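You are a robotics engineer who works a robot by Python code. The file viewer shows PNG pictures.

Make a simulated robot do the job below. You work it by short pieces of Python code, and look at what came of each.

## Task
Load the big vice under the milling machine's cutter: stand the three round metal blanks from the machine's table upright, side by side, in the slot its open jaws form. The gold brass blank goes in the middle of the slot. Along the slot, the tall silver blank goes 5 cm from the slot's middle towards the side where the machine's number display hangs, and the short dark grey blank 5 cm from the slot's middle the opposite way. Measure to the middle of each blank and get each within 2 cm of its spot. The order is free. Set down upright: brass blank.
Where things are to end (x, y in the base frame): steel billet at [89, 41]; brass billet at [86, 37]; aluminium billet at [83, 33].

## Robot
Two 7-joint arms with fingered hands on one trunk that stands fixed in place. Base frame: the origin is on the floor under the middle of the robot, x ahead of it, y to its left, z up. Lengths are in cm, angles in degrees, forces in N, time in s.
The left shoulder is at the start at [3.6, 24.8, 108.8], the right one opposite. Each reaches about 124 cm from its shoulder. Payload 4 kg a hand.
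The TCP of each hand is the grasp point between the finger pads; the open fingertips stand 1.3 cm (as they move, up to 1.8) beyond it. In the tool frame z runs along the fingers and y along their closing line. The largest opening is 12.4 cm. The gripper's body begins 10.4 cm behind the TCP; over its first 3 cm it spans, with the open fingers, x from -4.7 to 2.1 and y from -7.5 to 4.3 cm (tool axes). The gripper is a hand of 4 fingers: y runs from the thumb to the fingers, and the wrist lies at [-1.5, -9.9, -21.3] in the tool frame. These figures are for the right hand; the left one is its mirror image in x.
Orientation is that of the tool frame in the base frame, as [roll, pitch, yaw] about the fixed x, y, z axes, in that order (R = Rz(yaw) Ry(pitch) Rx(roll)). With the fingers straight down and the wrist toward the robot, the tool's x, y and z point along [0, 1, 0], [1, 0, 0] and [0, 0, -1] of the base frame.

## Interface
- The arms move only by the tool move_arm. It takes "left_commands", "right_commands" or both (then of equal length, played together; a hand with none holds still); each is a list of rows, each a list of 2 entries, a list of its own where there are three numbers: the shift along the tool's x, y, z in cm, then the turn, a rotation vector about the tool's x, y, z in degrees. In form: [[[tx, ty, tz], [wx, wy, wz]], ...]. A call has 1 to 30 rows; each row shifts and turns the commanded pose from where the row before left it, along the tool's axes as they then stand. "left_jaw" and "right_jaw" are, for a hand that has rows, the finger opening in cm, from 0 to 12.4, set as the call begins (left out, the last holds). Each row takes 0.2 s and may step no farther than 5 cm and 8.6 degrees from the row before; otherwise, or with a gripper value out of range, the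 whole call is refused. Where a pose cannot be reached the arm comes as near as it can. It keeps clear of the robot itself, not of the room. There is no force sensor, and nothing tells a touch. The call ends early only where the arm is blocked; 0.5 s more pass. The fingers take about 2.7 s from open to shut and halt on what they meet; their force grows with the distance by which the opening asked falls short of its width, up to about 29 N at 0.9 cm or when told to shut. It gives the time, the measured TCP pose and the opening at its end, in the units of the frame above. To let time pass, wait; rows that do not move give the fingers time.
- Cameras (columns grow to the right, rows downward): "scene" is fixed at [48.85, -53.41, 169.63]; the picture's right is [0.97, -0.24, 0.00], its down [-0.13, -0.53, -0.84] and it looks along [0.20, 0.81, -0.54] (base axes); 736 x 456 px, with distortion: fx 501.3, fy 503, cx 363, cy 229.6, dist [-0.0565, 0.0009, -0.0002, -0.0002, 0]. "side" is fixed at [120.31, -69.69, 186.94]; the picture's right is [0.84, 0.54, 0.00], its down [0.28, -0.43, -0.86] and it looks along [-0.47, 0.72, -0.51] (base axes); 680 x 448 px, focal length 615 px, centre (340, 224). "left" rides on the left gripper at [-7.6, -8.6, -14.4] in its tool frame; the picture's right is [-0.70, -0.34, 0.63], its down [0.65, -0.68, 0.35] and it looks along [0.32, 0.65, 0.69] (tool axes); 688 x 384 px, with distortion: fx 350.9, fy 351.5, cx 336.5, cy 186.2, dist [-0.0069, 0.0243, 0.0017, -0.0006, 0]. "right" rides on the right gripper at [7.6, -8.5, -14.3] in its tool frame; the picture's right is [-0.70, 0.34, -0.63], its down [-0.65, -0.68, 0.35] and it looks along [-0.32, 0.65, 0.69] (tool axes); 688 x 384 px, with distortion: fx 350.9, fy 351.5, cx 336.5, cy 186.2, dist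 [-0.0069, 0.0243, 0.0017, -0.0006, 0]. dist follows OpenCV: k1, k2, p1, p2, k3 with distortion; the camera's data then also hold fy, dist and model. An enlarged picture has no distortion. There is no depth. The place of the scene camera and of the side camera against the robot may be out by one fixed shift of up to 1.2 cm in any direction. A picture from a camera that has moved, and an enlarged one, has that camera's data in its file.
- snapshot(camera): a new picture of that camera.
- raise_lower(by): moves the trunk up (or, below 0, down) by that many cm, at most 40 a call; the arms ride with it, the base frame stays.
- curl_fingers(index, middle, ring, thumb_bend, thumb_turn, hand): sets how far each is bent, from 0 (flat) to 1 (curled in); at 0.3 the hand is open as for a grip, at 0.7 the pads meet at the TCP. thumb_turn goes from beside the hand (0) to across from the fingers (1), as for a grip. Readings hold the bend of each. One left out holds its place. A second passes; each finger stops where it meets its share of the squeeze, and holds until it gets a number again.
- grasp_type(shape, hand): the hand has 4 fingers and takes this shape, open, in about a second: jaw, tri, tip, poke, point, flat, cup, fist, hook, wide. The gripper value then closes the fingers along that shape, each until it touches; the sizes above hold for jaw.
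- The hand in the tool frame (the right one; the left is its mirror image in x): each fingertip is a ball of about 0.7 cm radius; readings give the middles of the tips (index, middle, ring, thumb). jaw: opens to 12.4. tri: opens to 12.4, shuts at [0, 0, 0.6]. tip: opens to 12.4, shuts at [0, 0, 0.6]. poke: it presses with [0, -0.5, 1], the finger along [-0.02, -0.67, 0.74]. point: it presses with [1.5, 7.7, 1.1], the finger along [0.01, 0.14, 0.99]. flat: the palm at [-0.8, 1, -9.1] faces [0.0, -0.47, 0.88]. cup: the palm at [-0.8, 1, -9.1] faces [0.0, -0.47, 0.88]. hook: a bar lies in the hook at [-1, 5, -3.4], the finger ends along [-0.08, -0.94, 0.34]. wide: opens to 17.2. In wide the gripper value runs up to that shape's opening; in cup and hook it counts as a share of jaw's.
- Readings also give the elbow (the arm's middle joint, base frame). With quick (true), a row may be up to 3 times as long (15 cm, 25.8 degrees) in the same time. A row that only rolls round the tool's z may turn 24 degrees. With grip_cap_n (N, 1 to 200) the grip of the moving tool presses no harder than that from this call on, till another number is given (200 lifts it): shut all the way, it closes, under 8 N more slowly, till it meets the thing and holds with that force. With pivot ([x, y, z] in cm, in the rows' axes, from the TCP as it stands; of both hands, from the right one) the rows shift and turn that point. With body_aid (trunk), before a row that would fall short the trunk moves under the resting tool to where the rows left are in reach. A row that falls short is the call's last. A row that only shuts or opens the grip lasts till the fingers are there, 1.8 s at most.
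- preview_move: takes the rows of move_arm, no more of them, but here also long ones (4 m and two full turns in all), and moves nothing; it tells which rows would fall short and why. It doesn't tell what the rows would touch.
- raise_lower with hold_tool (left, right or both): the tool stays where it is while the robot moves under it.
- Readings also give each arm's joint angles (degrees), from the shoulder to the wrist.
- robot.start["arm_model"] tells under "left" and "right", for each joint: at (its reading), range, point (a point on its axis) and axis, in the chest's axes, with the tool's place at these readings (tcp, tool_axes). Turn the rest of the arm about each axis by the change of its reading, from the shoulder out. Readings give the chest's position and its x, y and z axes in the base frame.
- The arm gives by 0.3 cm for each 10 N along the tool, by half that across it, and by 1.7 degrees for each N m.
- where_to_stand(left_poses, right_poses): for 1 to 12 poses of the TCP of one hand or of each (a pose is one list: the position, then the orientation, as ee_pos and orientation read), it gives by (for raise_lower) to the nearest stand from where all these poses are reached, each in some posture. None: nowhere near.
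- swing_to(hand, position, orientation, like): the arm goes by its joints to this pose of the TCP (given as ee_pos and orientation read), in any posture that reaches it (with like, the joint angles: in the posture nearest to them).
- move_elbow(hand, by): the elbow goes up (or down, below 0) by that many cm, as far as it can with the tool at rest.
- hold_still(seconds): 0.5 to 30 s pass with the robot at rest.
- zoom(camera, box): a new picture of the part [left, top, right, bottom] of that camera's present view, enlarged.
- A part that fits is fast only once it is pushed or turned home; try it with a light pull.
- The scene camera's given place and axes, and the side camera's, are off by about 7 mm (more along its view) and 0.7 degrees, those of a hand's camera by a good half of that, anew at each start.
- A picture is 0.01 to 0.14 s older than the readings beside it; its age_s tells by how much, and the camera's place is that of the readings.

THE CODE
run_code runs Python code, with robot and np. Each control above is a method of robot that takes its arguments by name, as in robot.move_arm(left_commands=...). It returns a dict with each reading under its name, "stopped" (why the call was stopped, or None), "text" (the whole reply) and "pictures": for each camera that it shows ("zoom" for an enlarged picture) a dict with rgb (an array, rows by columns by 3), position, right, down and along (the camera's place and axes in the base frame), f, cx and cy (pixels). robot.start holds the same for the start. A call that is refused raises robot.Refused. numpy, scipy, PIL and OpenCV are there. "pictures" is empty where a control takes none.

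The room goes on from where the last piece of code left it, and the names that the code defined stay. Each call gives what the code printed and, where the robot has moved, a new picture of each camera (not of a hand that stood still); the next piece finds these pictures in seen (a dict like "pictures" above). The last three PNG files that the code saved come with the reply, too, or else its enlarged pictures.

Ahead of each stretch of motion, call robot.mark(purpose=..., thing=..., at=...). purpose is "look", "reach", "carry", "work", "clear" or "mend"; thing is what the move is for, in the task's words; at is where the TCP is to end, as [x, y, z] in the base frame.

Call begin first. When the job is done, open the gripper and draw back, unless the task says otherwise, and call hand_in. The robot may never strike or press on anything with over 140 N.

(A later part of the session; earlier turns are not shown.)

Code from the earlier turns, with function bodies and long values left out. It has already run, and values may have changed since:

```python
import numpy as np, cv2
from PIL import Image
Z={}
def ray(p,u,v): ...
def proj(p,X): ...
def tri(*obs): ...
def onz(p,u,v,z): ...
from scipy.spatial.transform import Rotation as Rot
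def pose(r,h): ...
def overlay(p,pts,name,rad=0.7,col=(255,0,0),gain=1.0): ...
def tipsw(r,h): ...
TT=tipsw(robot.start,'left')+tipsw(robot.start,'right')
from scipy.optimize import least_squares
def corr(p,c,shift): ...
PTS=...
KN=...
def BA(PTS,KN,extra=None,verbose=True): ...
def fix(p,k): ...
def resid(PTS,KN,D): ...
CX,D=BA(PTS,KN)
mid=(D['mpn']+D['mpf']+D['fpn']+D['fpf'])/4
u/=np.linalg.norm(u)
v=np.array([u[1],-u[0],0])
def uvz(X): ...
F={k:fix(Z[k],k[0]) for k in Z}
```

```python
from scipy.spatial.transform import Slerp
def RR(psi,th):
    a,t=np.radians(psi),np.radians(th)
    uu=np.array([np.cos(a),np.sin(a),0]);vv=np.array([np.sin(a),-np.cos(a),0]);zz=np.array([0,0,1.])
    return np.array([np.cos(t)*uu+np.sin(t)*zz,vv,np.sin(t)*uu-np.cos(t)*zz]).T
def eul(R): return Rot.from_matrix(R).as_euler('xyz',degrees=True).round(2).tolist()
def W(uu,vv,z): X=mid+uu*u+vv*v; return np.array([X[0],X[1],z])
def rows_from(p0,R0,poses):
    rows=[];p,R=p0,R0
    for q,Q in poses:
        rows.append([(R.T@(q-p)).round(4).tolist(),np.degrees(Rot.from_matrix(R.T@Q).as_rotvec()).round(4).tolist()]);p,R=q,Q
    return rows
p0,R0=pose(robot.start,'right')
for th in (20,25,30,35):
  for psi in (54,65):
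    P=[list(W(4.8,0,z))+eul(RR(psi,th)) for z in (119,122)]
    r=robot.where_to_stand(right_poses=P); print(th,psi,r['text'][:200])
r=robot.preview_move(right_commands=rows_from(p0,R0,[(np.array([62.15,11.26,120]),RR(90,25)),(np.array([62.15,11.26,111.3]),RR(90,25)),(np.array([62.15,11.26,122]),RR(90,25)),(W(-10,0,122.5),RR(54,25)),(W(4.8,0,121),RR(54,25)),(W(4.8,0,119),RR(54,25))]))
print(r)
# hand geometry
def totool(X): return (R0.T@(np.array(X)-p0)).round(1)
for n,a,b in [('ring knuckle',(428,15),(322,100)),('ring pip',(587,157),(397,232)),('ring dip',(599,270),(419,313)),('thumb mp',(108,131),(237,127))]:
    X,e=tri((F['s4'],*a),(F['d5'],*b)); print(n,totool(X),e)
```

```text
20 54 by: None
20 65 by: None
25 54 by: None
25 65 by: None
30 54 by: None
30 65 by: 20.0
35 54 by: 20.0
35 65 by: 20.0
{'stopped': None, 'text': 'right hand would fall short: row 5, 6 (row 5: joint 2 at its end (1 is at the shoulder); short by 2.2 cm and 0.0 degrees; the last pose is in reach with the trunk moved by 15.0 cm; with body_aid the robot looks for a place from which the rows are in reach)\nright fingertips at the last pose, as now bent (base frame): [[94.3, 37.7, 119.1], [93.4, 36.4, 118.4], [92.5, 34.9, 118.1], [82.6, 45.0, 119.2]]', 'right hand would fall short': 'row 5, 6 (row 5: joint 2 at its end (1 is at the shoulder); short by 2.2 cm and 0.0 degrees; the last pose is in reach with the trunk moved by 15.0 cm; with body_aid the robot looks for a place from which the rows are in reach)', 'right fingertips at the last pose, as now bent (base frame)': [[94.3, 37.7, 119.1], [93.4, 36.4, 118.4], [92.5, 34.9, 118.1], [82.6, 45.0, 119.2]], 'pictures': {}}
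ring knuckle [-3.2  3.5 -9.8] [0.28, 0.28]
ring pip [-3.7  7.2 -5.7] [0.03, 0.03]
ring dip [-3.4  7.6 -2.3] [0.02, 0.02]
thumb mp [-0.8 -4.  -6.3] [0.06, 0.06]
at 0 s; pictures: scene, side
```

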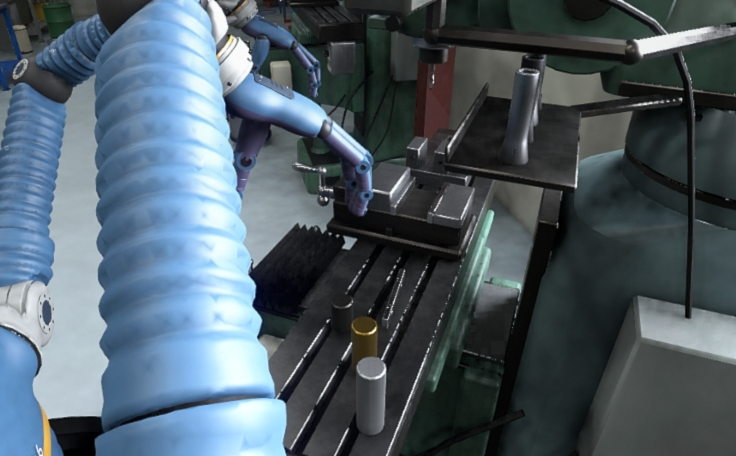

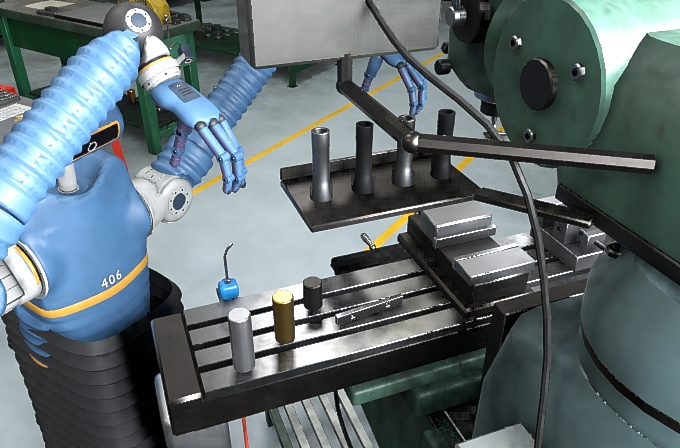

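```python
AM=robot.start['arm_model']
def fk(h,q,cp,cR):
    m=AM[h];T=np.eye(4);pts=[]
    for i in range(7):
        a=np.array(m['axis'][i]);a/=np.linalg.norm(a);P=np.array(m['point'][i])
        pts.append(T[:3,:3]@P+T[:3,3])
        Rj=Rot.from_rotvec(a*np.radians(q[i]-m['at'][i])).as_matrix()
        Tj=np.eye(4);Tj[:3,:3]=Rj;Tj[:3,3]=P-Rj@P;T=T@Tj
    p=T[:3,:3]@np.array(m['tcp'])+T[:3,3];R=T[:3,:3]@np.array(m['tool_axes']).T
    return cp+cR@p,cR@R,[cp+cR@x for x in pts]
cp0=np.array(robot.start['chest position']);cR0=np.array(robot.start['chest axes']).T
print(fk('right',AM['right']['at'],cp0,cR0)[:2])
def ik(h,p,R,q0,cp=cp0,cR=cR0,w=0.003):
    rg=np.array(AM[h]['range']);q0=np.clip(q0,rg[:,0]+.01,rg[:,1]-.01)
    def res(q):
        a,B,_=fk(h,q,cp,cR)
        return np.r_[a-p,np.degrees(Rot.from_matrix(B@R.T).as_rotvec())*.3,w*(q-q0)]
    o=least_squares(res,q0,bounds=(rg[:,0],rg[:,1]))
    return o.x,np.linalg.norm(o.fun[:6]),fk(h,o.x,cp,cR)[2]
PICK={'dark':np.array([62.15,11.26,111.3]),'brass':np.array([63.32,0.42,114.5]),'silver':np.array([61.65,-9.45,116.5])}
PLACE={'dark':W(4.8,0,119),'brass':W(0,0,122.3),'silver':W(-4.8,0,124.3)}
for h in ('left','right'):
  for k in PICK:
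    for th in (25,35,45):
        a=robot.where_to_stand(**{h+'_poses':[list(PLACE[k])+eul(RR(54,th)),list(PLACE[k]+[0,0,3])+eul(RR(54,th))]})['text']
        b=[robot.where_to_stand(**{h+'_poses':[list(PICK[k])+eul(RR(ps,th))]})['text'] for ps in (0,54,90)]
        print(h,k,th,'place',a,'pick',b)
```

```text
(array([ 52.761386,  -5.768286, 141.507667]), array([[ 0.00136252,  1.00003044,  0.00251955],
       [ 1.0000094 , -0.00140556,  0.00202715],
       [ 0.00211204,  0.00252003, -1.0000403 ]]))
left dark 25 place by: 0.0 pick ['by: 0.0', 'by: 0.0', 'by: 0.0']
left dark 35 place by: 0.0 pick ['by: 0.0', 'by: 0.0', 'by: 0.0']
left dark 45 place by: 0.0 pick ['by: 0.0', 'by: 0.0', 'by: 0.0']
left brass 25 place by: 0.0 pick ['by: 0.0', 'by: 0.0', 'by: 0.0']
left brass 35 place by: 0.0 pick ['by: 0.0', 'by: 0.0', 'by: 0.0']
left brass 45 place by: 0.0 pick ['by: 0.0', 'by: 0.0', 'by: 0.0']
left silver 25 place by: 0.0 pick ['by: 0.0', 'by: 0.0', 'by: 0.0']
left silver 35 place by: 0.0 pick ['by: 0.0', 'by: 0.0', 'by: 0.0']
left silver 45 place by: 0.0 pick ['by: 0.0', 'by: 0.0', 'by: 0.0']
right dark 25 place by: None pick ['by: 0.0', 'by: 0.0', 'by: 0.0']
right dark 35 place by: 20.0 pick ['by: 0.0', 'by: 0.0', 'by: 0.0']
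right dark 45 place by: 10.0 pick ['by: 0.0', 'by: 0.0', 'by: 0.0']
right brass 25 place by: 20.0 pick ['by: 0.0', 'by: 0.0', 'by: 0.0']
right brass 35 place by: 20.0 pick ['by: 0.0', 'by: 0.0', 'by: 0.0']
right brass 45 place by: 20.0 pick ['by: 0.0', 'by: 0.0', 'by: 0.0']
right silver 25 place by: 20.0 pick ['by: 0.0', 'by: 0.0', 'by: 0.0']
right silver 35 place by: 20.0 pick ['by: 0.0', 'by: 0.0', 'by: 0.0']
right silver 45 place by: 20.0 pick ['by: 0.0', 'by: 0.0', 'by: 0.0']
at 0 s; pictures: scene, side
```

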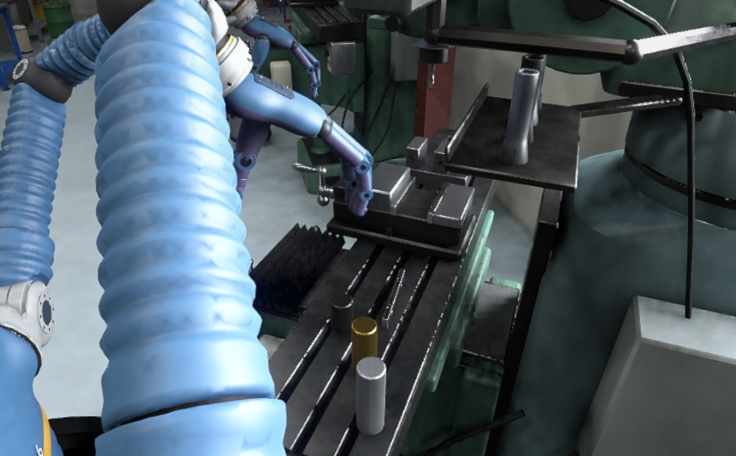

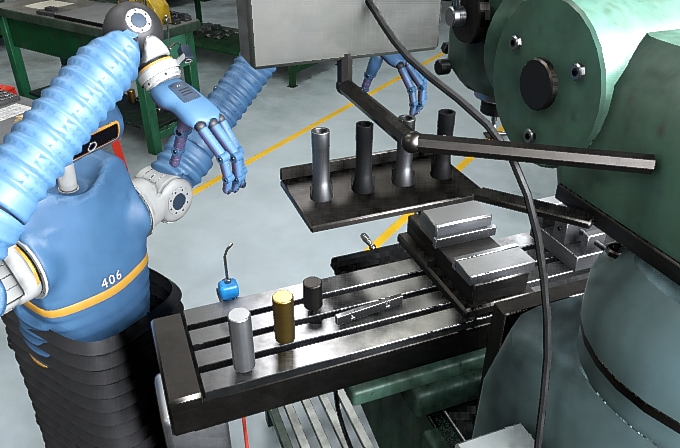

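```python
from scipy.interpolate import CubicSpline
def path(p0,R0,way,n=None,step=3.5,rot=6.0,blend=4.0,ease=True):
    """way: list of (p,R); rounded corners, eased speed; returns poses"""
    P=[np.array(p0,float)]+[np.array(w[0],float) for w in way]; Rs=Rot.from_matrix([R0]+[w[1] for w in way])
    L=[max(np.linalg.norm(P[i+1]-P[i]),np.degrees((Rs[i].inv()*Rs[i+1]).magnitude())*step/rot,1e-3) for i in range(len(P)-1)]
    s=np.r_[0,np.cumsum(L)]; sl=Slerp(s,Rs); P=np.array(P)
    lin=lambda t: np.array([np.interp(t,s,P[:,k]) for k in range(3)])
    def at(t):
        for i in range(1,len(s)-1):
            b=min(blend,L[i-1]/2,L[i]/2)
            if abs(t-s[i])<b:
                w=(t-s[i]+b)/(2*b); return (1-w)**2*lin(s[i]-b)+2*w*(1-w)*P[i]+w*w*lin(s[i]+b)
        return lin(t)
    if n is None: n=int(np.ceil(s[-1]/step))+2
    wts=np.ones(n)
    if ease:
        for i in range(n): wts[i]=min(1,(i+0.8)/2.5,(n-i-0.3)/3.0)
    ts=np.minimum(np.cumsum(wts)/wts.sum()*s[-1],s[-1])
    return [(at(t),sl(t).as_matrix()) for t in ts]
TH=35
pl,Rl=pose(robot.start,'left')
route=[(PICK['dark']+[0,0,9],RR(80,TH)),(PICK['dark'],RR(80,TH)),(PICK['dark']+[0,0,11],RR(78,TH)),(W(-10,0,122.5),RR(54,TH)),(PLACE['dark']+[0,0,2],RR(54,TH)),(PLACE['dark'],RR(54,TH)),(W(-2,0,124),RR(54,TH)),
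(PICK['brass']+[0,0,9],RR(75,TH)),(PICK['brass'],RR(75,TH)),(PICK['brass']+[0,0,11],RR(73,TH)),(W(-10,0,125.5),RR(54,TH)),(PLACE['brass'],RR(54,TH)),(W(-8,0,128),RR(54,TH)),
(PICK['silver']+[0,0,9],RR(54,TH)),(PICK['silver'],RR(54,TH)),(PICK['silver']+[0,0,11],RR(54,TH)),(W(-12,0,127.5),RR(54,TH)),(PLACE['silver'],RR(54,TH))]
q=np.array(AM['left']['at']);p,R=pl,Rl
for w in route:
    for a,B in path(p,R,[w],step=8,rot=15,ease=False):
        q,e,pts=ik('left',a,B,q)
    p,R=w; print(p.round(1),q.round(0),round(e,2),'elbow',pts[3].round(0),'wrist',pts[5].round(0))
RPARK=(np.array([44,-40,134.]),RR(90,0))
q=np.array(AM['right']['at'])
for a,B in path(p0,R0,[RPARK],step=8,ease=False):
    q,e,pts=ik('right',a,B,q); print('R',a.round(1),q.round(0),round(e,2),pts[3].round(0))
print(robot.preview_move(left_commands=rows_from(pl,Rl,route[:7]),right_commands=rows_from(p0,R0,[RPARK]*7))['text'])
print(robot.preview_move(left_commands=rows_from(pl,Rl,route),right_commands=rows_from(p0,R0,[RPARK]*len(route)))['text'])
```

```text
[ 62.2  11.3 120.3] [ -50.  147.   90.  116.   74. -107.   52.] 0.48 elbow [ 42.  50. 134.] wrist [ 50.   3. 139.]
[ 62.2  11.3 111.3] [ -59.  147.   90.  121.   67. -109.   57.] 0.06 elbow [ 45.  50. 127.] wrist [ 50.   2. 130.]
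[ 62.2  11.3 122.3] [ -48.  147.   90.  115.   75. -106.   49.] 0.34 elbow [ 41.  50. 135.] wrist [ 50.   3. 141.]
[ 79.7  29.1 122.5] [-56. 131.  90. 101.  72. -78.   6.] 0.0 elbow [ 36.  62. 126.] wrist [ 65.  26. 141.]
[ 88.4  41.1 121. ] [-59. 129.  90.  87.  74. -70. -10.] 0.0 elbow [ 36.  63. 123.] wrist [ 74.  38. 139.]
[ 88.4  41.1 119. ] [-60. 128.  89.  88.  73. -69.  -9.] 0.0 elbow [ 36.  63. 122.] wrist [ 74.  38. 137.]
[ 84.4  35.6 124. ] [-56. 130.  90.  92.  74. -75.  -4.] 0.0 elbow [ 36.  62. 125.] wrist [ 70.  32. 142.]
[ 63.3   0.4 123.5] [-47. 147.  90. 116.  76. -88.  51.] 6.46 elbow [ 40.  50. 136.] wrist [ 48.   3. 142.]
[ 63.3   0.4 114.5] [-55. 147.  90. 120.  70. -90.  56.] 5.99 elbow [ 44.  50. 130.] wrist [ 49.   2. 133.]
[ 63.3   0.4 125.5] [-45. 147.  90. 115.  77. -87.  49.] 6.31 elbow [ 40.  50. 137.] wrist [ 48.   3. 143.]
[ 79.7  29.1 125.5] [-53. 132.  89.  98.  74. -78.   4.] 0.0 elbow [ 36.  61. 128.] wrist [ 65.  26. 144.]
[ 85.6  37.2 122.3] [-56. 129.  88.  91.  74. -72.  -5.] 0.0 elbow [ 36.  63. 125.] wrist [ 71.  34. 141.]
[ 80.9  30.7 128. ] [-52. 133.  90.  95.  76. -78.   1.] 0.0 elbow [ 36.  61. 128.] wrist [ 66.  28. 146.]
[ 61.6  -9.4 125.5] [-45. 147.  90. 118.  76. -66.  41.] 9.07 elbow [ 40.  50. 137.] wrist [ 46.   3. 142.]
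[ 61.6  -9.4 116.5] [-53. 147.  90. 123.  68. -68.  46.] 8.69 elbow [ 43.  50. 132.] wrist [ 47.   2. 134.]
[ 61.6  -9.4 127.5] [-43. 147.  90. 117.  77. -66.  40.] 9.2 elbow [ 39.  50. 138.] wrist [ 46.   3. 143.]
[ 78.6  27.5 127.5] [-49. 134.  86.  98.  77. -78.   5.] 0.0 elbow [ 36.  60. 130.] wrist [ 64.  24. 146.]
[ 82.8  33.3 124.3] [-52. 131.  85.  95.  75. -73.  -0.] 0.0 elbow [ 35.  62. 127.] wrist [ 68.  30. 143.]
R [ 52.  -10.3 139.9] [ 130.   35.  -63.  106.  -87.  115. -109.] 0.0 [ 40. -52. 134.]
R [ 50.6 -15.3 139. ] [ 129.   40.  -62.  109.  -85.  115. -111.] 0.0 [ 38. -56. 132.]
R [ 49.3 -20.2 138. ] [ 129.   46.  -61.  112.  -84.  115. -113.] 0.0 [ 35. -60. 130.]
R [ 48.  -25.2 137. ] [ 128.   52.  -59.  115.  -83.  115. -117.] 0.0 [ 32. -64. 128.]
R [ 46.7 -30.1 136. ] [ 127.   58.  -58.  116.  -82.  115. -121.] 0.0 [ 29. -67. 126.]
R [ 45.3 -35.1 135. ] [ 126.   63.  -57.  117.  -81.  115. -125.] 0.0 [ 25. -70. 123.]
R [ 44. -40. 134.] [ 125.   69.  -56.  118.  -81.  114. -130.] 0.0 [ 21. -72. 121.]
left hand would fall short: row 1, 2, 3 (row 1: joint 2 at its end (1 is at the shoulder); short by 1.1 cm and 1.0 degrees; another posture of the arm reaches the last pose; with body_aid the robot looks for a place from which the rows are in reach)
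left fingertips at the last pose, as now bent (base frame): [[89.7, 31.2, 123.4], [90.6, 32.3, 124.4], [91.3, 33.2, 125.8], [78.8, 39.7, 124.2]]
right fingertips at the last pose, as now bent (base frame): [[50.8, -39.4, 133.8], [50.8, -41.1, 133.8], [50.9, -42.8, 134.3], [37.0, -40.2, 134.2]]
left hand would fall short: row 1, 2, 3, 8, 9, 10, 11, 14, 15, 16, 17 (row 1: joint 2 at its end (1 is at the shoulder); short by 1.1 cm and 1.0 degrees; another posture of the arm reaches the last pose; with body_aid the robot looks for a place from which the rows are in reach)
left fingertips at the last pose, as now bent (base frame): [[88.1, 28.9, 123.7], [88.9, 30.1, 124.7], [89.7, 30.9, 126.1], [77.2, 37.4, 124.5]]
right fingertips at the last pose, as now bent (base frame): [[50.8, -39.4, 133.8], [50.8, -41.1, 133.8], [50.9, -42.8, 134.3], [37.0, -40.2, 134.2]]
at 0 s; pictures: scene, side
```

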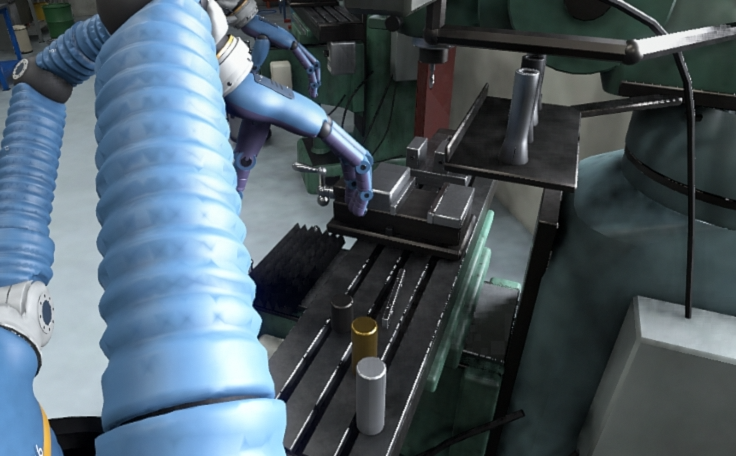

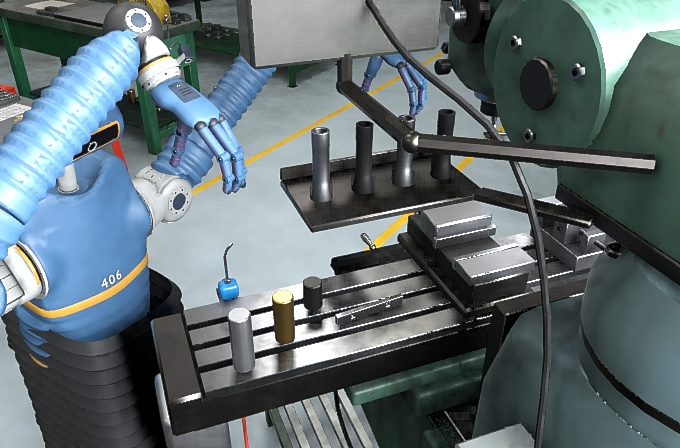

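```python
def run_route(route,q,p,R,h='left'):
    for w in route:
        worst=0
        for a,B in path(p,R,[w],step=8,rot=15,ease=False):
            q,e,pts=ik(h,a,B,q); worst=max(worst,e)
        p,R=w; print(p.round(1),q.round(0),round(worst,2),'elbow',pts[3].round(0),'wrist',pts[5].round(0))
qa=np.array(AM['left']['at'])
HOV=(PICK['dark']+[0,0,10],RR(75,TH))
for q0 in ([130,33,-90,116,74,-107,52],[110,35,-70,116,80,-105,52],[100,30,-60,116,90,-105,52]):
    qb,e,pts=ik('left',*HOV,np.array(q0,float)); print('goal',qb.round(0),round(e,2),pts[3].round(0))
qb,e,pts=ik('left',*HOV,np.array([130,33,-90,116,74,-107,52.]))
for t in np.linspace(0,1,11):
    a,B,pts=fk('left',qa+(qb-qa)*t,cp0,cR0); print(round(t,1),'tcp',a.round(0),'z',B[:,2].round(2),'elbow',pts[3].round(0),'wrist',pts[5].round(0))
run_route(route,qb,*HOV)
```

```text
goal [ 130.   33.  -89.  116.   74. -105.   48.] 0.0 [ 42.  50. 134.]
goal [ 120.   32.  -78.  116.   68. -114.   45.] 0.0 [ 46.  50. 127.]
goal [ 119.   32.  -76.  116.   67. -115.   44.] 0.0 [ 46.  49. 127.]
0.0 tcp [ 57.  47. 138.] z [ 0.  0. -1.] elbow [  8.  68. 138.] wrist [ 47.  49. 159.]
0.1 tcp [ 53.  57. 133.] z [ 0.01 -0.1  -1.  ] elbow [  3.  72. 131.] wrist [ 43.  59. 154.]
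0.2 tcp [ 52.  62. 127.] z [-0.01 -0.2  -0.98] elbow [  2.  75. 123.] wrist [ 42.  66. 148.]
0.3 tcp [ 53.  63. 120.] z [-0.04 -0.29 -0.96] elbow [  4.  77. 115.] wrist [ 43.  69. 141.]
0.4 tcp [ 56.  59. 115.] z [-0.09 -0.34 -0.94] elbow [  9.  77. 109.] wrist [ 47.  67. 136.]
0.5 tcp [ 60.  52. 112.] z [-0.14 -0.32 -0.94] elbow [ 16.  75. 106.] wrist [ 53.  60. 133.]
0.6 tcp [ 63.  43. 112.] z [-0.17 -0.24 -0.95] elbow [ 24.  72. 106.] wrist [ 57.  51. 133.]
0.7 tcp [ 65.  33. 113.] z [-0.17 -0.1  -0.98] elbow [ 32.  68. 109.] wrist [ 59.  39. 136.]
0.8 tcp [ 65.  24. 116.] z [-0.1   0.1  -0.99] elbow [ 38.  63. 115.] wrist [ 58.  26. 138.]
0.9 tcp [ 64.  17. 119.] z [ 0.01  0.33 -0.95] elbow [ 42.  57. 124.] wrist [ 54.  14. 140.]
1.0 tcp [ 62.  11. 121.] z [ 0.15  0.55 -0.82] elbow [ 42.  50. 134.] wrist [ 50.   3. 140.]
[ 62.2  11.3 120.3] [ 130.   32.  -91.  115.   74. -108.   52.] 0.0 elbow [ 42.  49. 134.] wrist [ 50.   2. 139.]
[ 62.2  11.3 111.3] [ 125.   33.  -94.  121.   69. -106.   58.] 0.0 elbow [ 44.  50. 130.] wrist [ 50.   2. 130.]
[ 62.2  11.3 122.3] [ 131.   32.  -89.  114.   75. -107.   49.] 0.0 elbow [ 42.  50. 134.] wrist [ 50.   3. 141.]
[ 79.7  29.1 122.5] [124.  49. -89. 101.  72. -78.   5.] 0.0 elbow [ 37.  62. 125.] wrist [ 65.  26. 141.]
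[ 88.4  41.1 121. ] [120.  51. -89.  87.  73. -70. -10.] 0.0 elbow [ 36.  63. 123.] wrist [ 74.  38. 139.]
[ 88.4  41.1 119. ] [119.  52. -90.  88.  72. -69.  -9.] 0.0 elbow [ 36.  63. 122.] wrist [ 74.  38. 137.]
[ 84.4  35.6 124. ] [123.  50. -89.  92.  73. -75.  -4.] 0.0 elbow [ 36.  62. 125.] wrist [ 70.  32. 142.]
[ 63.3   0.4 123.5] [ 131.   21.  -89.  106.   76. -106.   50.] 0.0 elbow [ 45.  40. 137.] wrist [ 51.  -8. 142.]
[ 63.3   0.4 114.5] [ 126.   21.  -93.  112.   72. -105.   57.] 0.0 elbow [ 47.  40. 133.] wrist [ 51.  -8. 133.]
[ 63.3   0.4 125.5] [ 132.   21.  -88.  105.   76. -106.   48.] 0.0 elbow [ 44.  40. 137.] wrist [ 51.  -7. 144.]
[ 79.7  29.1 125.5] [125.  48. -87.  98.  73. -80.   4.] 0.0 elbow [ 37.  61. 126.] wrist [ 65.  26. 144.]
[ 85.6  37.2 122.3] [121.  51. -88.  91.  72. -73.  -5.] 0.0 elbow [ 36.  63. 124.] wrist [ 71.  34. 141.]
[ 80.9  30.7 128. ] [126.  47. -87.  95.  74. -80.   0.] 0.0 elbow [ 37.  60. 127.] wrist [ 66.  28. 146.]
[ 61.6  -9.4 125.5] [132.  16. -85. 104.  76. -95.  39.] 0.0 elbow [ 46.  35. 138.] wrist [ 47. -13. 144.]
[ 61.6  -9.4 116.5] [127.  16. -89. 111.  71. -93.  46.] 0.0 elbow [ 48.  36. 134.] wrist [ 47. -13. 135.]
[ 61.6  -9.4 127.5] [132.  15. -85. 103.  77. -96.  38.] 0.0 elbow [ 45.  35. 139.] wrist [ 47. -13. 146.]
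[ 78.6  27.5 127.5] [126.  46. -87.  99.  74. -82.   4.] 0.0 elbow [ 37.  60. 128.] wrist [ 64.  24. 146.]
[ 82.8  33.3 124.3] [123.  49. -88.  95.  73. -77.  -1.] 0.0 elbow [ 37.  62. 125.] wrist [ 68.  30. 143.]
at 0 s; pictures: none, as the robot has not moved
```

```python
T1,T2=35,42
RPARK=(np.array([41,-27,134.]),RR(90,0))
route=[(PICK['dark']+[0,0,9],RR(65,T1)),(PICK['dark'],RR(65,T1)),(PICK['dark']+[0,0,11],RR(63,T1)),(W(-10,0,122.5),RR(54,T1)),(PLACE['dark']+[0,0,2],RR(54,T1)),(PLACE['dark'],RR(54,T1)),(W(-6,0,125),RR(54,T1)),
(PICK['brass']+[-2,3,8],RR(-50,T2)),(PICK['brass'],RR(-50,T2)),(PICK['brass']+[1,2,7],RR(-48,T2)),(W(-14,0,125.5),RR(54,T2)),(PLACE['brass'],RR(54,T2)),(W(-10,0,128),RR(54,T2)),
(PICK['silver']+[-2,3,7],RR(-30,T2)),(PICK['silver'],RR(-30,T2)),(PICK['silver']+[1,2,6],RR(-30,T2)),(W(-16,0,127.5),RR(54,T2)),(PLACE['silver'],RR(54,T2))]
run_route(route,qa,pl,Rl)
print(robot.preview_move(left_commands=rows_from(pl,Rl,route[:10]),right_commands=rows_from(p0,R0,[RPARK]*10))['text'])
print(robot.preview_move(left_commands=rows_from(pl,Rl,route),right_commands=rows_from(p0,R0,[RPARK]*len(route)))['text'])
```

```text
[ 62.2  11.3 120.3] [-30. 147.  67. 119.  83. -80.  45.] 0.0 elbow [ 32.  50. 144.] wrist [ 49.   5. 139.]
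[ 62.2  11.3 111.3] [-35. 147.  65. 125.  75. -79.  53.] 0.0 elbow [ 35.  50. 141.] wrist [ 49.   5. 130.]
[ 62.2  11.3 122.3] [-30. 146.  70. 118.  84. -81.  42.] 0.0 elbow [ 32.  51. 144.] wrist [ 48.   6. 141.]
[ 79.7  29.1 122.5] [-38. 134.  66. 101.  81. -65.   9.] 0.0 elbow [ 32.  60. 135.] wrist [ 65.  26. 141.]
[ 88.4  41.1 121. ] [-43. 131.  66.  87.  84. -59.  -7.] 0.0 elbow [ 33.  62. 131.] wrist [ 74.  38. 139.]
[ 88.4  41.1 119. ] [-44. 131.  65.  88.  82. -58.  -6.] 0.0 elbow [ 33.  62. 130.] wrist [ 74.  38. 137.]
[ 82.1  32.3 125. ] [-38. 133.  67.  95.  83. -65.   3.] 0.0 elbow [ 32.  60. 135.] wrist [ 68.  29. 143.]
[ 61.3   3.4 122.5] [-63. 134. 100. 108. 140. -63. -90.] 0.0 elbow [ 40.  60. 123.] wrist [ 60.  20. 139.]
[ 63.3   0.4 114.5] [-66. 135.  95. 110. 137. -56. -94.] 0.0 elbow [ 41.  59. 121.] wrist [ 62.  17. 131.]
[ 64.3   2.4 121.5] [-62. 135.  97. 105. 140. -61. -91.] 0.0 elbow [ 40.  59. 123.] wrist [ 63.  19. 138.]
[ 77.4  25.9 125.5] [-36. 136.  67. 104.  76. -69.  12.] 0.0 elbow [ 32.  58. 137.] wrist [ 62.  21. 142.]
[ 85.6  37.2 122.3] [-41. 132.  65.  95.  75. -61.   0.] 0.0 elbow [ 32.  61. 133.] wrist [ 70.  32. 139.]
[ 79.7  29.1 128. ] [-36. 136.  67.  99.  78. -68.   6.] 0.0 elbow [ 31.  59. 137.] wrist [ 64.  24. 145.]
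[ 59.6  -6.4 123.5] [-55. 142.  95. 114. 119. -47. -55.] 0.0 elbow [ 41.  54. 130.] wrist [ 53.   9. 140.]
[ 61.6  -9.4 116.5] [-58. 144.  91. 115. 112. -42. -53.] 0.0 elbow [ 44.  52. 128.] wrist [ 55.   6. 133.]
[ 62.6  -7.4 122.5] [-56. 144.  94. 110. 118. -47. -57.] 0.0 elbow [ 43.  53. 129.] wrist [ 56.   8. 139.]
[ 76.2  24.2 127.5] [-36. 137.  71. 104.  76. -72.  12.] 0.0 elbow [ 32.  58. 137.] wrist [ 60.  19. 144.]
[ 82.8  33.3 124.3] [-40. 132.  69.  98.  74. -66.   3.] 0.0 elbow [ 32.  61. 133.] wrist [ 67.  28. 141.]
every row is in reach
left fingertips at the last pose, as now bent (base frame): [[59.0, -2.0, 120.8], [59.8, -3.0, 121.9], [60.4, -3.7, 123.4], [69.5, 7.0, 121.6]]
right fingertips at the last pose, as now bent (base frame): [[47.8, -26.4, 133.8], [47.8, -28.1, 133.8], [47.9, -29.8, 134.3], [34.0, -27.2, 134.2]]
every row is in reach
left fingertips at the last pose, as now bent (base frame): [[88.2, 29.0, 123.7], [88.9, 30.0, 124.8], [89.5, 30.7, 126.3], [77.2, 37.4, 124.5]]
right fingertips at the last pose, as now bent (base frame): [[47.8, -26.4, 133.8], [47.8, -28.1, 133.8], [47.9, -29.8, 134.3], [34.0, -27.2, 134.2]]
at 0 s; pictures: scene, side
```

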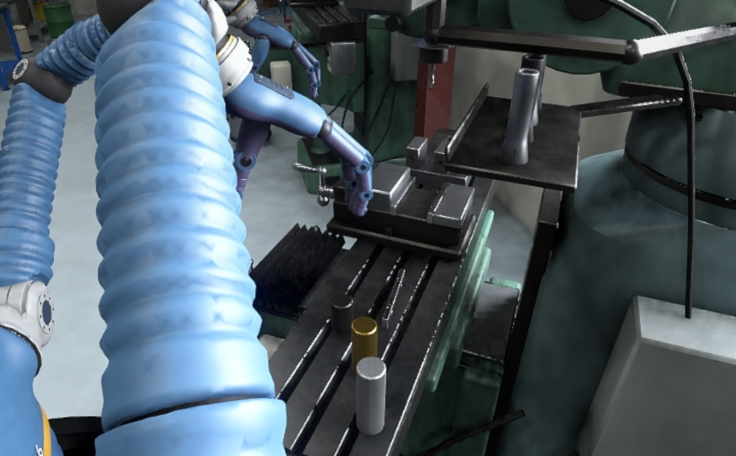

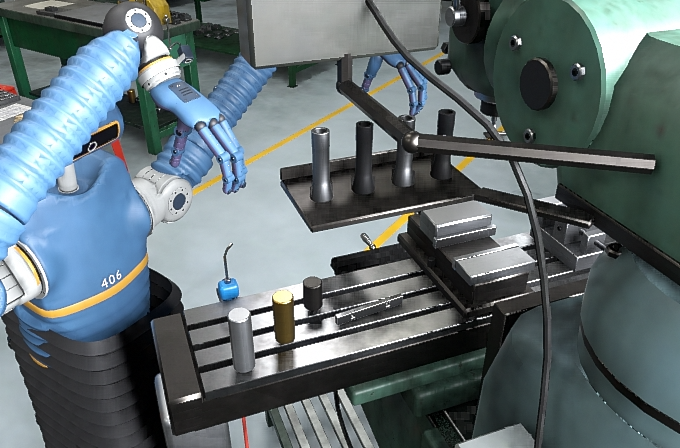

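```python
LAST={}
def show(r,h='left'):
    print('stopped',r['stopped'],'t',r['time_s'])
    for k in ('ee_pos','orientation','finger_gap','bend','fingertips','joint angles','elbow'): print(' ',k,r[h+'_'+k])
    print('  chest',r['chest position'])
CMD={'left':(pl,Rl),'right':(p0,R0)}
def go(way,jaw=None,rway=None,**kw):
    global last
    P=path(*CMD['left'],way,**kw); a=dict(left_commands=rows_from(*CMD['left'],P))
    if jaw is not None: a['left_jaw']=jaw
    if rway is not None:
        Q=path(*CMD['right'],rway,n=len(P)); a['right_commands']=rows_from(*CMD['right'],Q)
    m=np.array(a['left_commands']); print('rows',len(m),'max',np.linalg.norm(m[:,0],axis=1).max().round(2),np.linalg.norm(m[:,1],axis=1).max().round(2))
    last=robot.move_arm(**a); CMD['left']=P[-1]
    if rway is not None: CMD['right']=Q[-1]
    show(last); p,R=pose(last,'left')
    print('  err',(p-P[-1][0]).round(2),np.degrees(Rot.from_matrix(R@P[-1][1].T).as_rotvec()).round(2))
    if 'short' in last['text']: print(last['text'])
    return last
hov=PICK['dark']+np.array([0,0,7.0])
robot.mark(purpose='reach',thing='short dark grey blank',at=PICK['dark'].round(1).tolist())
r=robot.grasp_type(shape='tri',hand='left'); show(r)
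r=go([(hov+[-0.5,3,3],RR(66,T1)),(hov,RR(65,T1))],jaw=7.5,rway=[RPARK])
show(r,'right')
```

```text
stopped None t 0.9
  ee_pos [57.41, 47.68, 136.97]
  orientation [-179.9, 0.1, 90.0]
  finger_gap 12.39
  bend [0.3, 0.3, 0.94, 0.3, 0.98]
  fingertips [[-0.96, 6.98, 0.46], [0.86, 6.86, 0.51], [2.49, -0.97, -6.38], [0.0, -6.92, 0.11]]
  joint angles [5.1, 122.5, 36.3, 99.1, 113.5, -79.3, 27.1]
  elbow [7.64, 67.64, 138.47]
  chest [0.02, 0.24, 109.18]
rows 14 max 3.53 4.02
stopped None t 5.0
  ee_pos [62.23, 11.33, 118.52]
  orientation [180.0, -35.0, 65.1]
  finger_gap 7.42
  bend [0.46, 0.46, 0.95, 0.46, 0.99]
  fingertips [[-0.85, 4.56, 0.53], [0.84, 4.47, 0.51], [2.51, -0.93, -6.62], [-0.03, -4.51, 0.46]]
  joint angles [-32.5, 145.8, 69.8, 120.4, 80.8, -82.0, 46.4]
  elbow [33.28, 51.08, 142.58]
  chest [0.09, -0.14, 109.2]
  err [0.08 0.07 0.22] [-0.  -0.   0.1]
stopped None t 5.0
  ee_pos [40.81, -27.1, 134.29]
  orientation [179.9, 0.0, 89.9]
  finger_gap 12.38
  bend [0.3, 0.3, 0.3, 0.3, 0.98]
  fingertips [[0.82, 6.94, 0.55], [-0.93, 6.94, 0.53], [-2.61, 7.0, -0.04], [0.03, -6.83, 0.09]]
  joint angles [145.3, 60.8, -75.5, 122.8, -71.8, 107.0, -114.5]
  elbow [21.82, -68.4, 130.89]
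  chest [0.09, -0.14, 109.2]
at 5 s; pictures: scene, right, left, side
```

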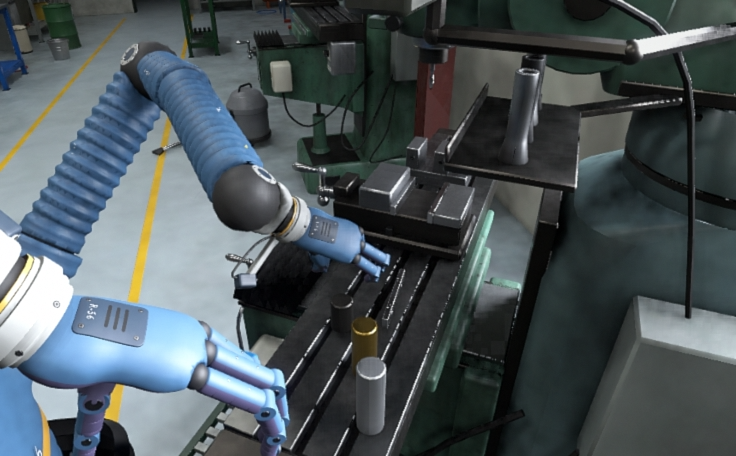

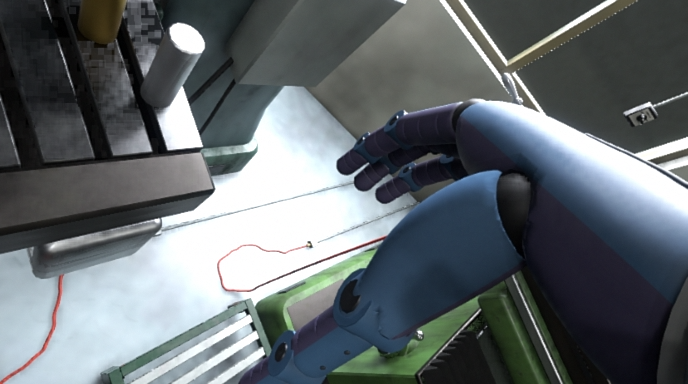

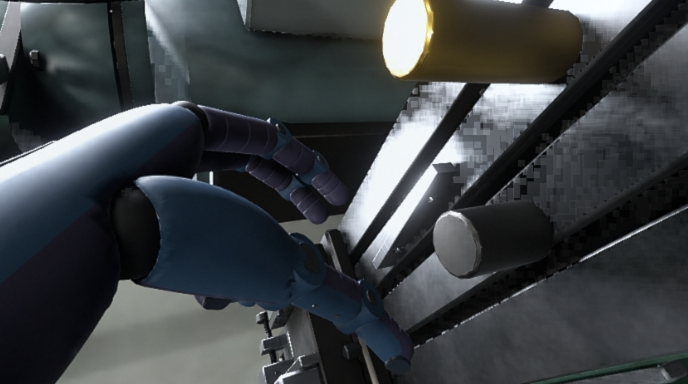

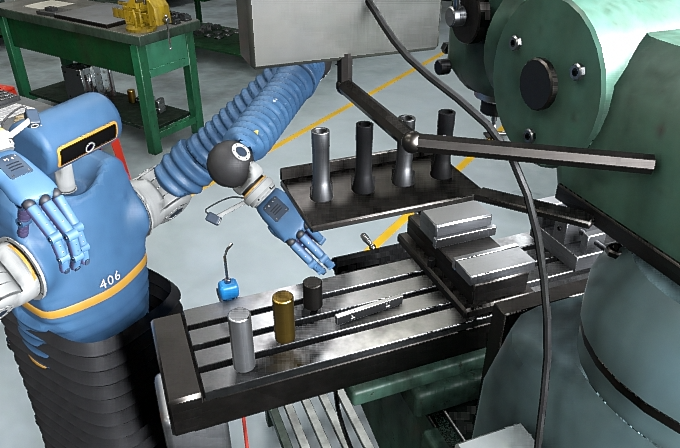

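```python
TAB=106.12; FLOOR=113.85
H={'dark':6,'brass':10,'silver':12}
def drawcyl(im,p,c,z0,z1,r=2.0,col=(0,255,0)):
    for z in (z0,z1):
        pts=np.array([proj(p,[c[0]+r*np.cos(a),c[1]+r*np.sin(a),z]) for a in np.linspace(0,2*np.pi,40)])
        cv2.polylines(im,[np.round(pts*16).astype(np.int32)],True,col,1,cv2.LINE_AA,4)
    return im
def look(cam,box,cyls,name,tips=None,gain=1.4):
    k={'scene':'s','side':'d','left':'l','right':'r'}[cam]
    raw=robot.zoom(camera=cam,box=[int(b) for b in box])['pictures']['zoom']; p=fix(raw,k)
    im=overlay(p,tips or [],None,gain=gain)
    for c in cyls: drawcyl(im,p,*c)
    if name: Image.fromarray(im).save(name)
    return raw,im
cy=[(D[k],TAB,TAB+H[k]) for k in H]
Z['l4'],_=look('left',[290,150,600,384],cy,'a.png',tipsw(last,'left'))
Z['s7'],_=look('scene',[290,220,430,345],cy,'b.png',tipsw(last,'left'))
Z['d8'],_=look('side',[240,220,380,350],cy,'c.png',tipsw(last,'left'))
```

```text
at 5 s; pictures: a.png, b.png, c.png
```

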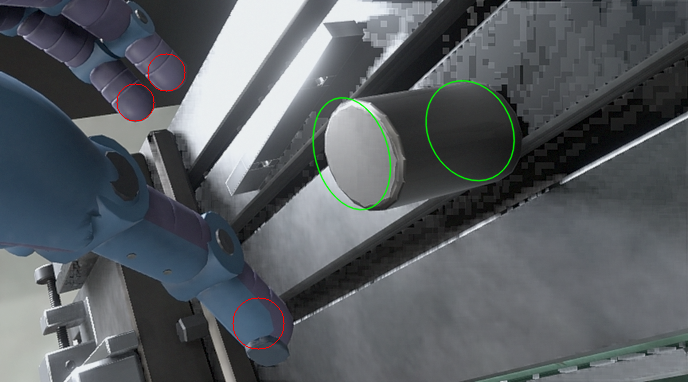

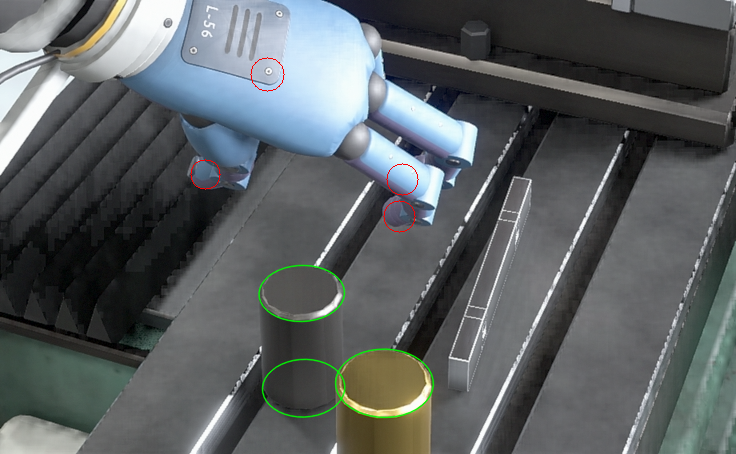

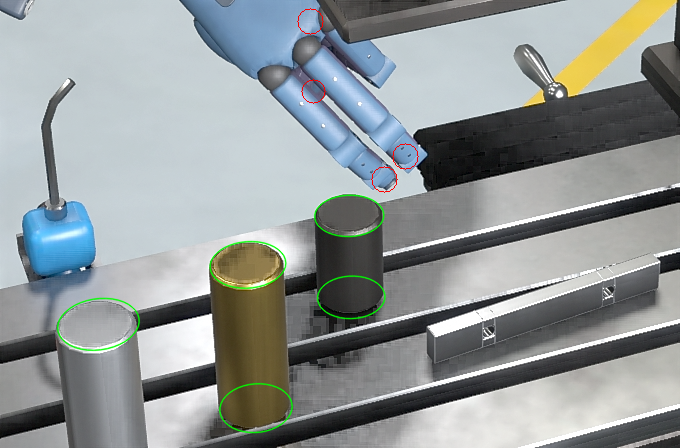

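```python
Z['l5']=seen['left']
T=tipsw(last,'left')
PTS['dark']+=[('l4',360,153)]
PTS['brass']+=[('l5',405.5,37)]
PTS['lev1']+=[('l4',321,23)]
PTS['lev1']=PTS['lev1'][:3]
KN+=[(T[0],'l4',164,70),(T[1],'l4',133,101),(T[3],'l4',262,320),(T[3],'s7',203,172),(T[0],'s7',397,213)]
def extra(D):
    zs=np.array([D['dark'][2]-6,D['brass'][2]-10,D['silver'][2]-12]); return list((zs-zs.mean())/0.1)
CX,D=BA(PTS,KN,extra)
mid=(D['mpn']+D['mpf']+D['fpn']+D['fpf'])/4; print(mid)
resid({k:PTS[k] for k in H},KN[-5:],D)
```

```text
cost 18.61201576964891 184
[[-0.04  0.31  0.17  0.3   0.58 -0.07]
 [ 0.25 -0.04  0.13 -0.53  0.13 -0.11]
 [-0.05  0.28 -0.94 -0.11 -0.24 -0.07]
 [ 0.05  0.14 -0.04 -0.02  0.6   0.08]] [ 0.2   0.21 -0.86]
dark [ 62.1   11.36 111.85]
brass [ 63.29   0.42 115.85]
silver [ 61.63  -9.48 117.83]
mpn [ 78.44  33.39 115.92]
mpf [ 87.21  45.39 115.94]
fpn [ 84.27  29.2  115.92]
fpf [ 92.93  41.23 115.95]
fbn [ 89.72  25.27 115.67]
fbf [ 98.45  37.32 115.76]
mbn [ 77.84  34.71 118.31]
mbf [ 85.7   45.64 118.35]
mbf2 [ 80.    49.64 118.4 ]
mpb [ 78.54  33.47 113.73]
ball [ 66.29  51.41 117.01]
tray1 [ 70.31  -6.92 147.01]
tray2 [ 81.47 -15.   144.63]
armball [ 90.81  -7.54 156.34]
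holder [ 77.96  -7.91 154.91]
lev1 [ 69.78   8.82 108.08]
lev2 [ 68.93   9.3  108.09]
[ 85.71335534  37.30412898 115.93347357]
dark [('s1', [-0.06, 0.04]), ('d1', [-0.01, 0.06]), ('r1', [-0.02, -0.01]), ('l4', [-0.11, 0.02])]
brass [('s1', [-0.02, 0.05]), ('d1', [0.05, 0.0]), ('r1', [0.0, 0.06]), ('l5', [-0.05, 0.03])]
silver [('s1', [-0.06, 0.02]), ('d1', [0.06, -0.03]), ('r1', [0.06, 0.01])]
l4 [0.11 0.02]
l4 [ 0.11 -0.  ]
l4 [-0.03  0.1 ]
s7 [ 0.14 -0.01]
s7 [ 0.07 -0.01]
at 5 s; pictures: none, as the robot has not moved
```

```python
TAB=105.85; FLOOR=113.65
def err(): return pose(last,'left')[0]-CMD['left'][0]
Rg=RR(65,T1)
G=np.array([D['dark'][0],D['dark'][1],TAB+6-1.6])-0.55*Rg[:,2]
print(G)
robot.mark(purpose='reach',thing='short dark grey blank',at=G.round(1).tolist())
r=go([(G-err(),Rg)],jaw=6.5,n=6)
cy=[(D[k],TAB,TAB+H[k]) for k in H]
_=look('left',[230,130,520,384],cy,'a.png',tipsw(last,'left'))
_=look('scene',[290,260,410,345],cy,'b.png',tipsw(last,'left'))
```

```text
[ 61.97007191  11.07304453 110.70053362]
rows 6 max 2.09 0.0
stopped None t 6.7
  ee_pos [61.94, 11.0, 110.71]
  orientation [180.0, -35.0, 65.1]
  finger_gap 6.45
  bend [0.49, 0.49, 0.95, 0.5, 1.0]
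  fingertips [[-0.95, 3.94, 0.53], [0.91, 4.05, 0.54], [2.43, -1.04, -6.69], [0.03, -4.0, 0.61]]
  joint angles [-39.7, 145.4, 70.3, 125.4, 73.1, -83.6, 52.8]
  elbow [37.37, 51.43, 138.44]
  chest [-0.03, -0.29, 108.95]
  err [ 0.05 -0.    0.23] [-0.  -0.   0.1]
at 7 s; pictures: scene, left, side, a.png, b.png
```

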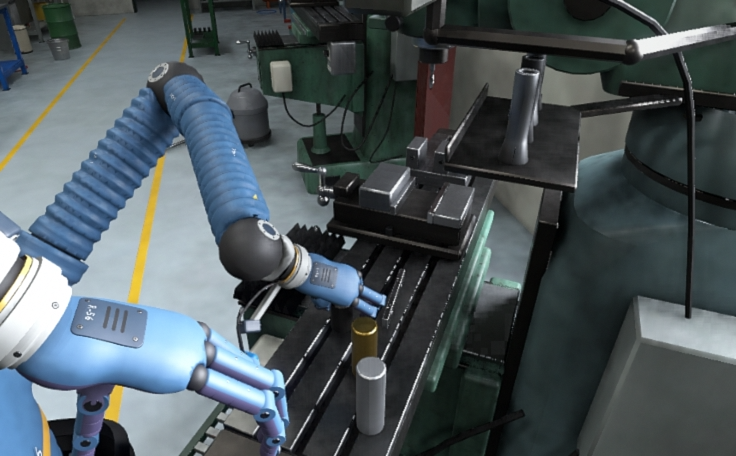

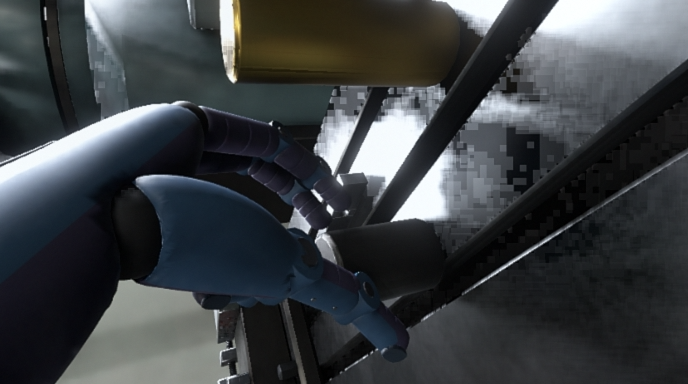

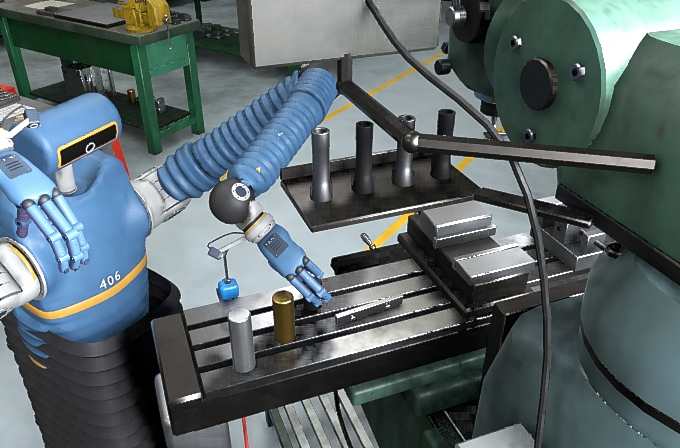

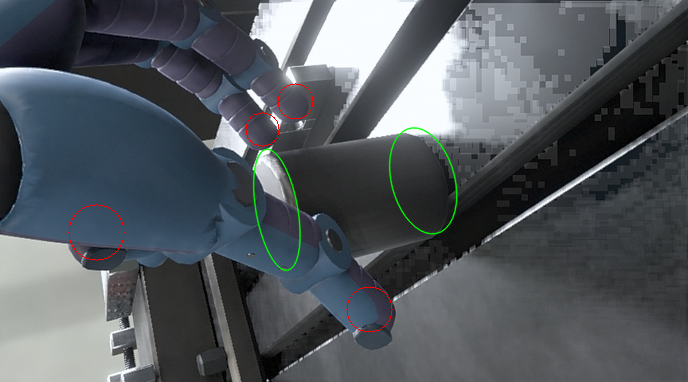

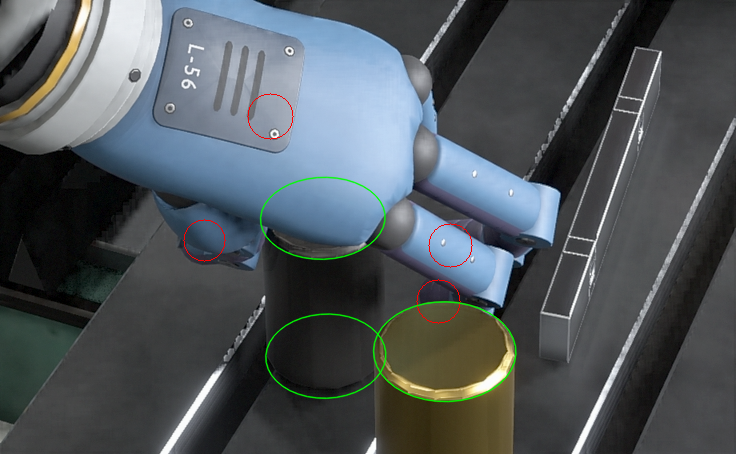

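```python
def grip(j):
    global last
    last=robot.move_arm(left_commands=[[[0,0,0],[0,0,0]]],left_jaw=j); show(last); print('  err',err().round(2)); return last
r=grip(0)
print([t.round(2) for t in tipsw(last,'left')])
_=look('left',[230,130,520,384],cy,'a.png',tipsw(last,'left'))
_=look('side',[260,255,370,335],cy,'b.png',tipsw(last,'left'))
```

```text
stopped None t 8.9
  ee_pos [61.88, 11.07, 110.77]
  orientation [179.5, -35.1, 65.3]
  finger_gap 3.94
  bend [0.6, 0.59, 0.99, 0.54, 1.0]
  fingertips [[-0.93, 2.21, 0.44], [0.89, 2.39, 0.57], [2.38, -0.85, -7.52], [0.02, -2.64, 0.87]]
  joint angles [-39.6, 145.3, 70.3, 125.6, 72.8, -83.5, 53.0]
  elbow [37.05, 51.65, 138.19]
  chest [-0.01, -0.31, 108.95]
  err [-0.01  0.07  0.29]
[array([ 63.67,   9.67, 109.89]), array([ 64.49,  11.02, 110.83]), array([ 60.06,   9.3 , 118.28]), array([ 59.71,  12.65, 110.05])]
at 9 s; pictures: scene, left, side, a.png, b.png
```

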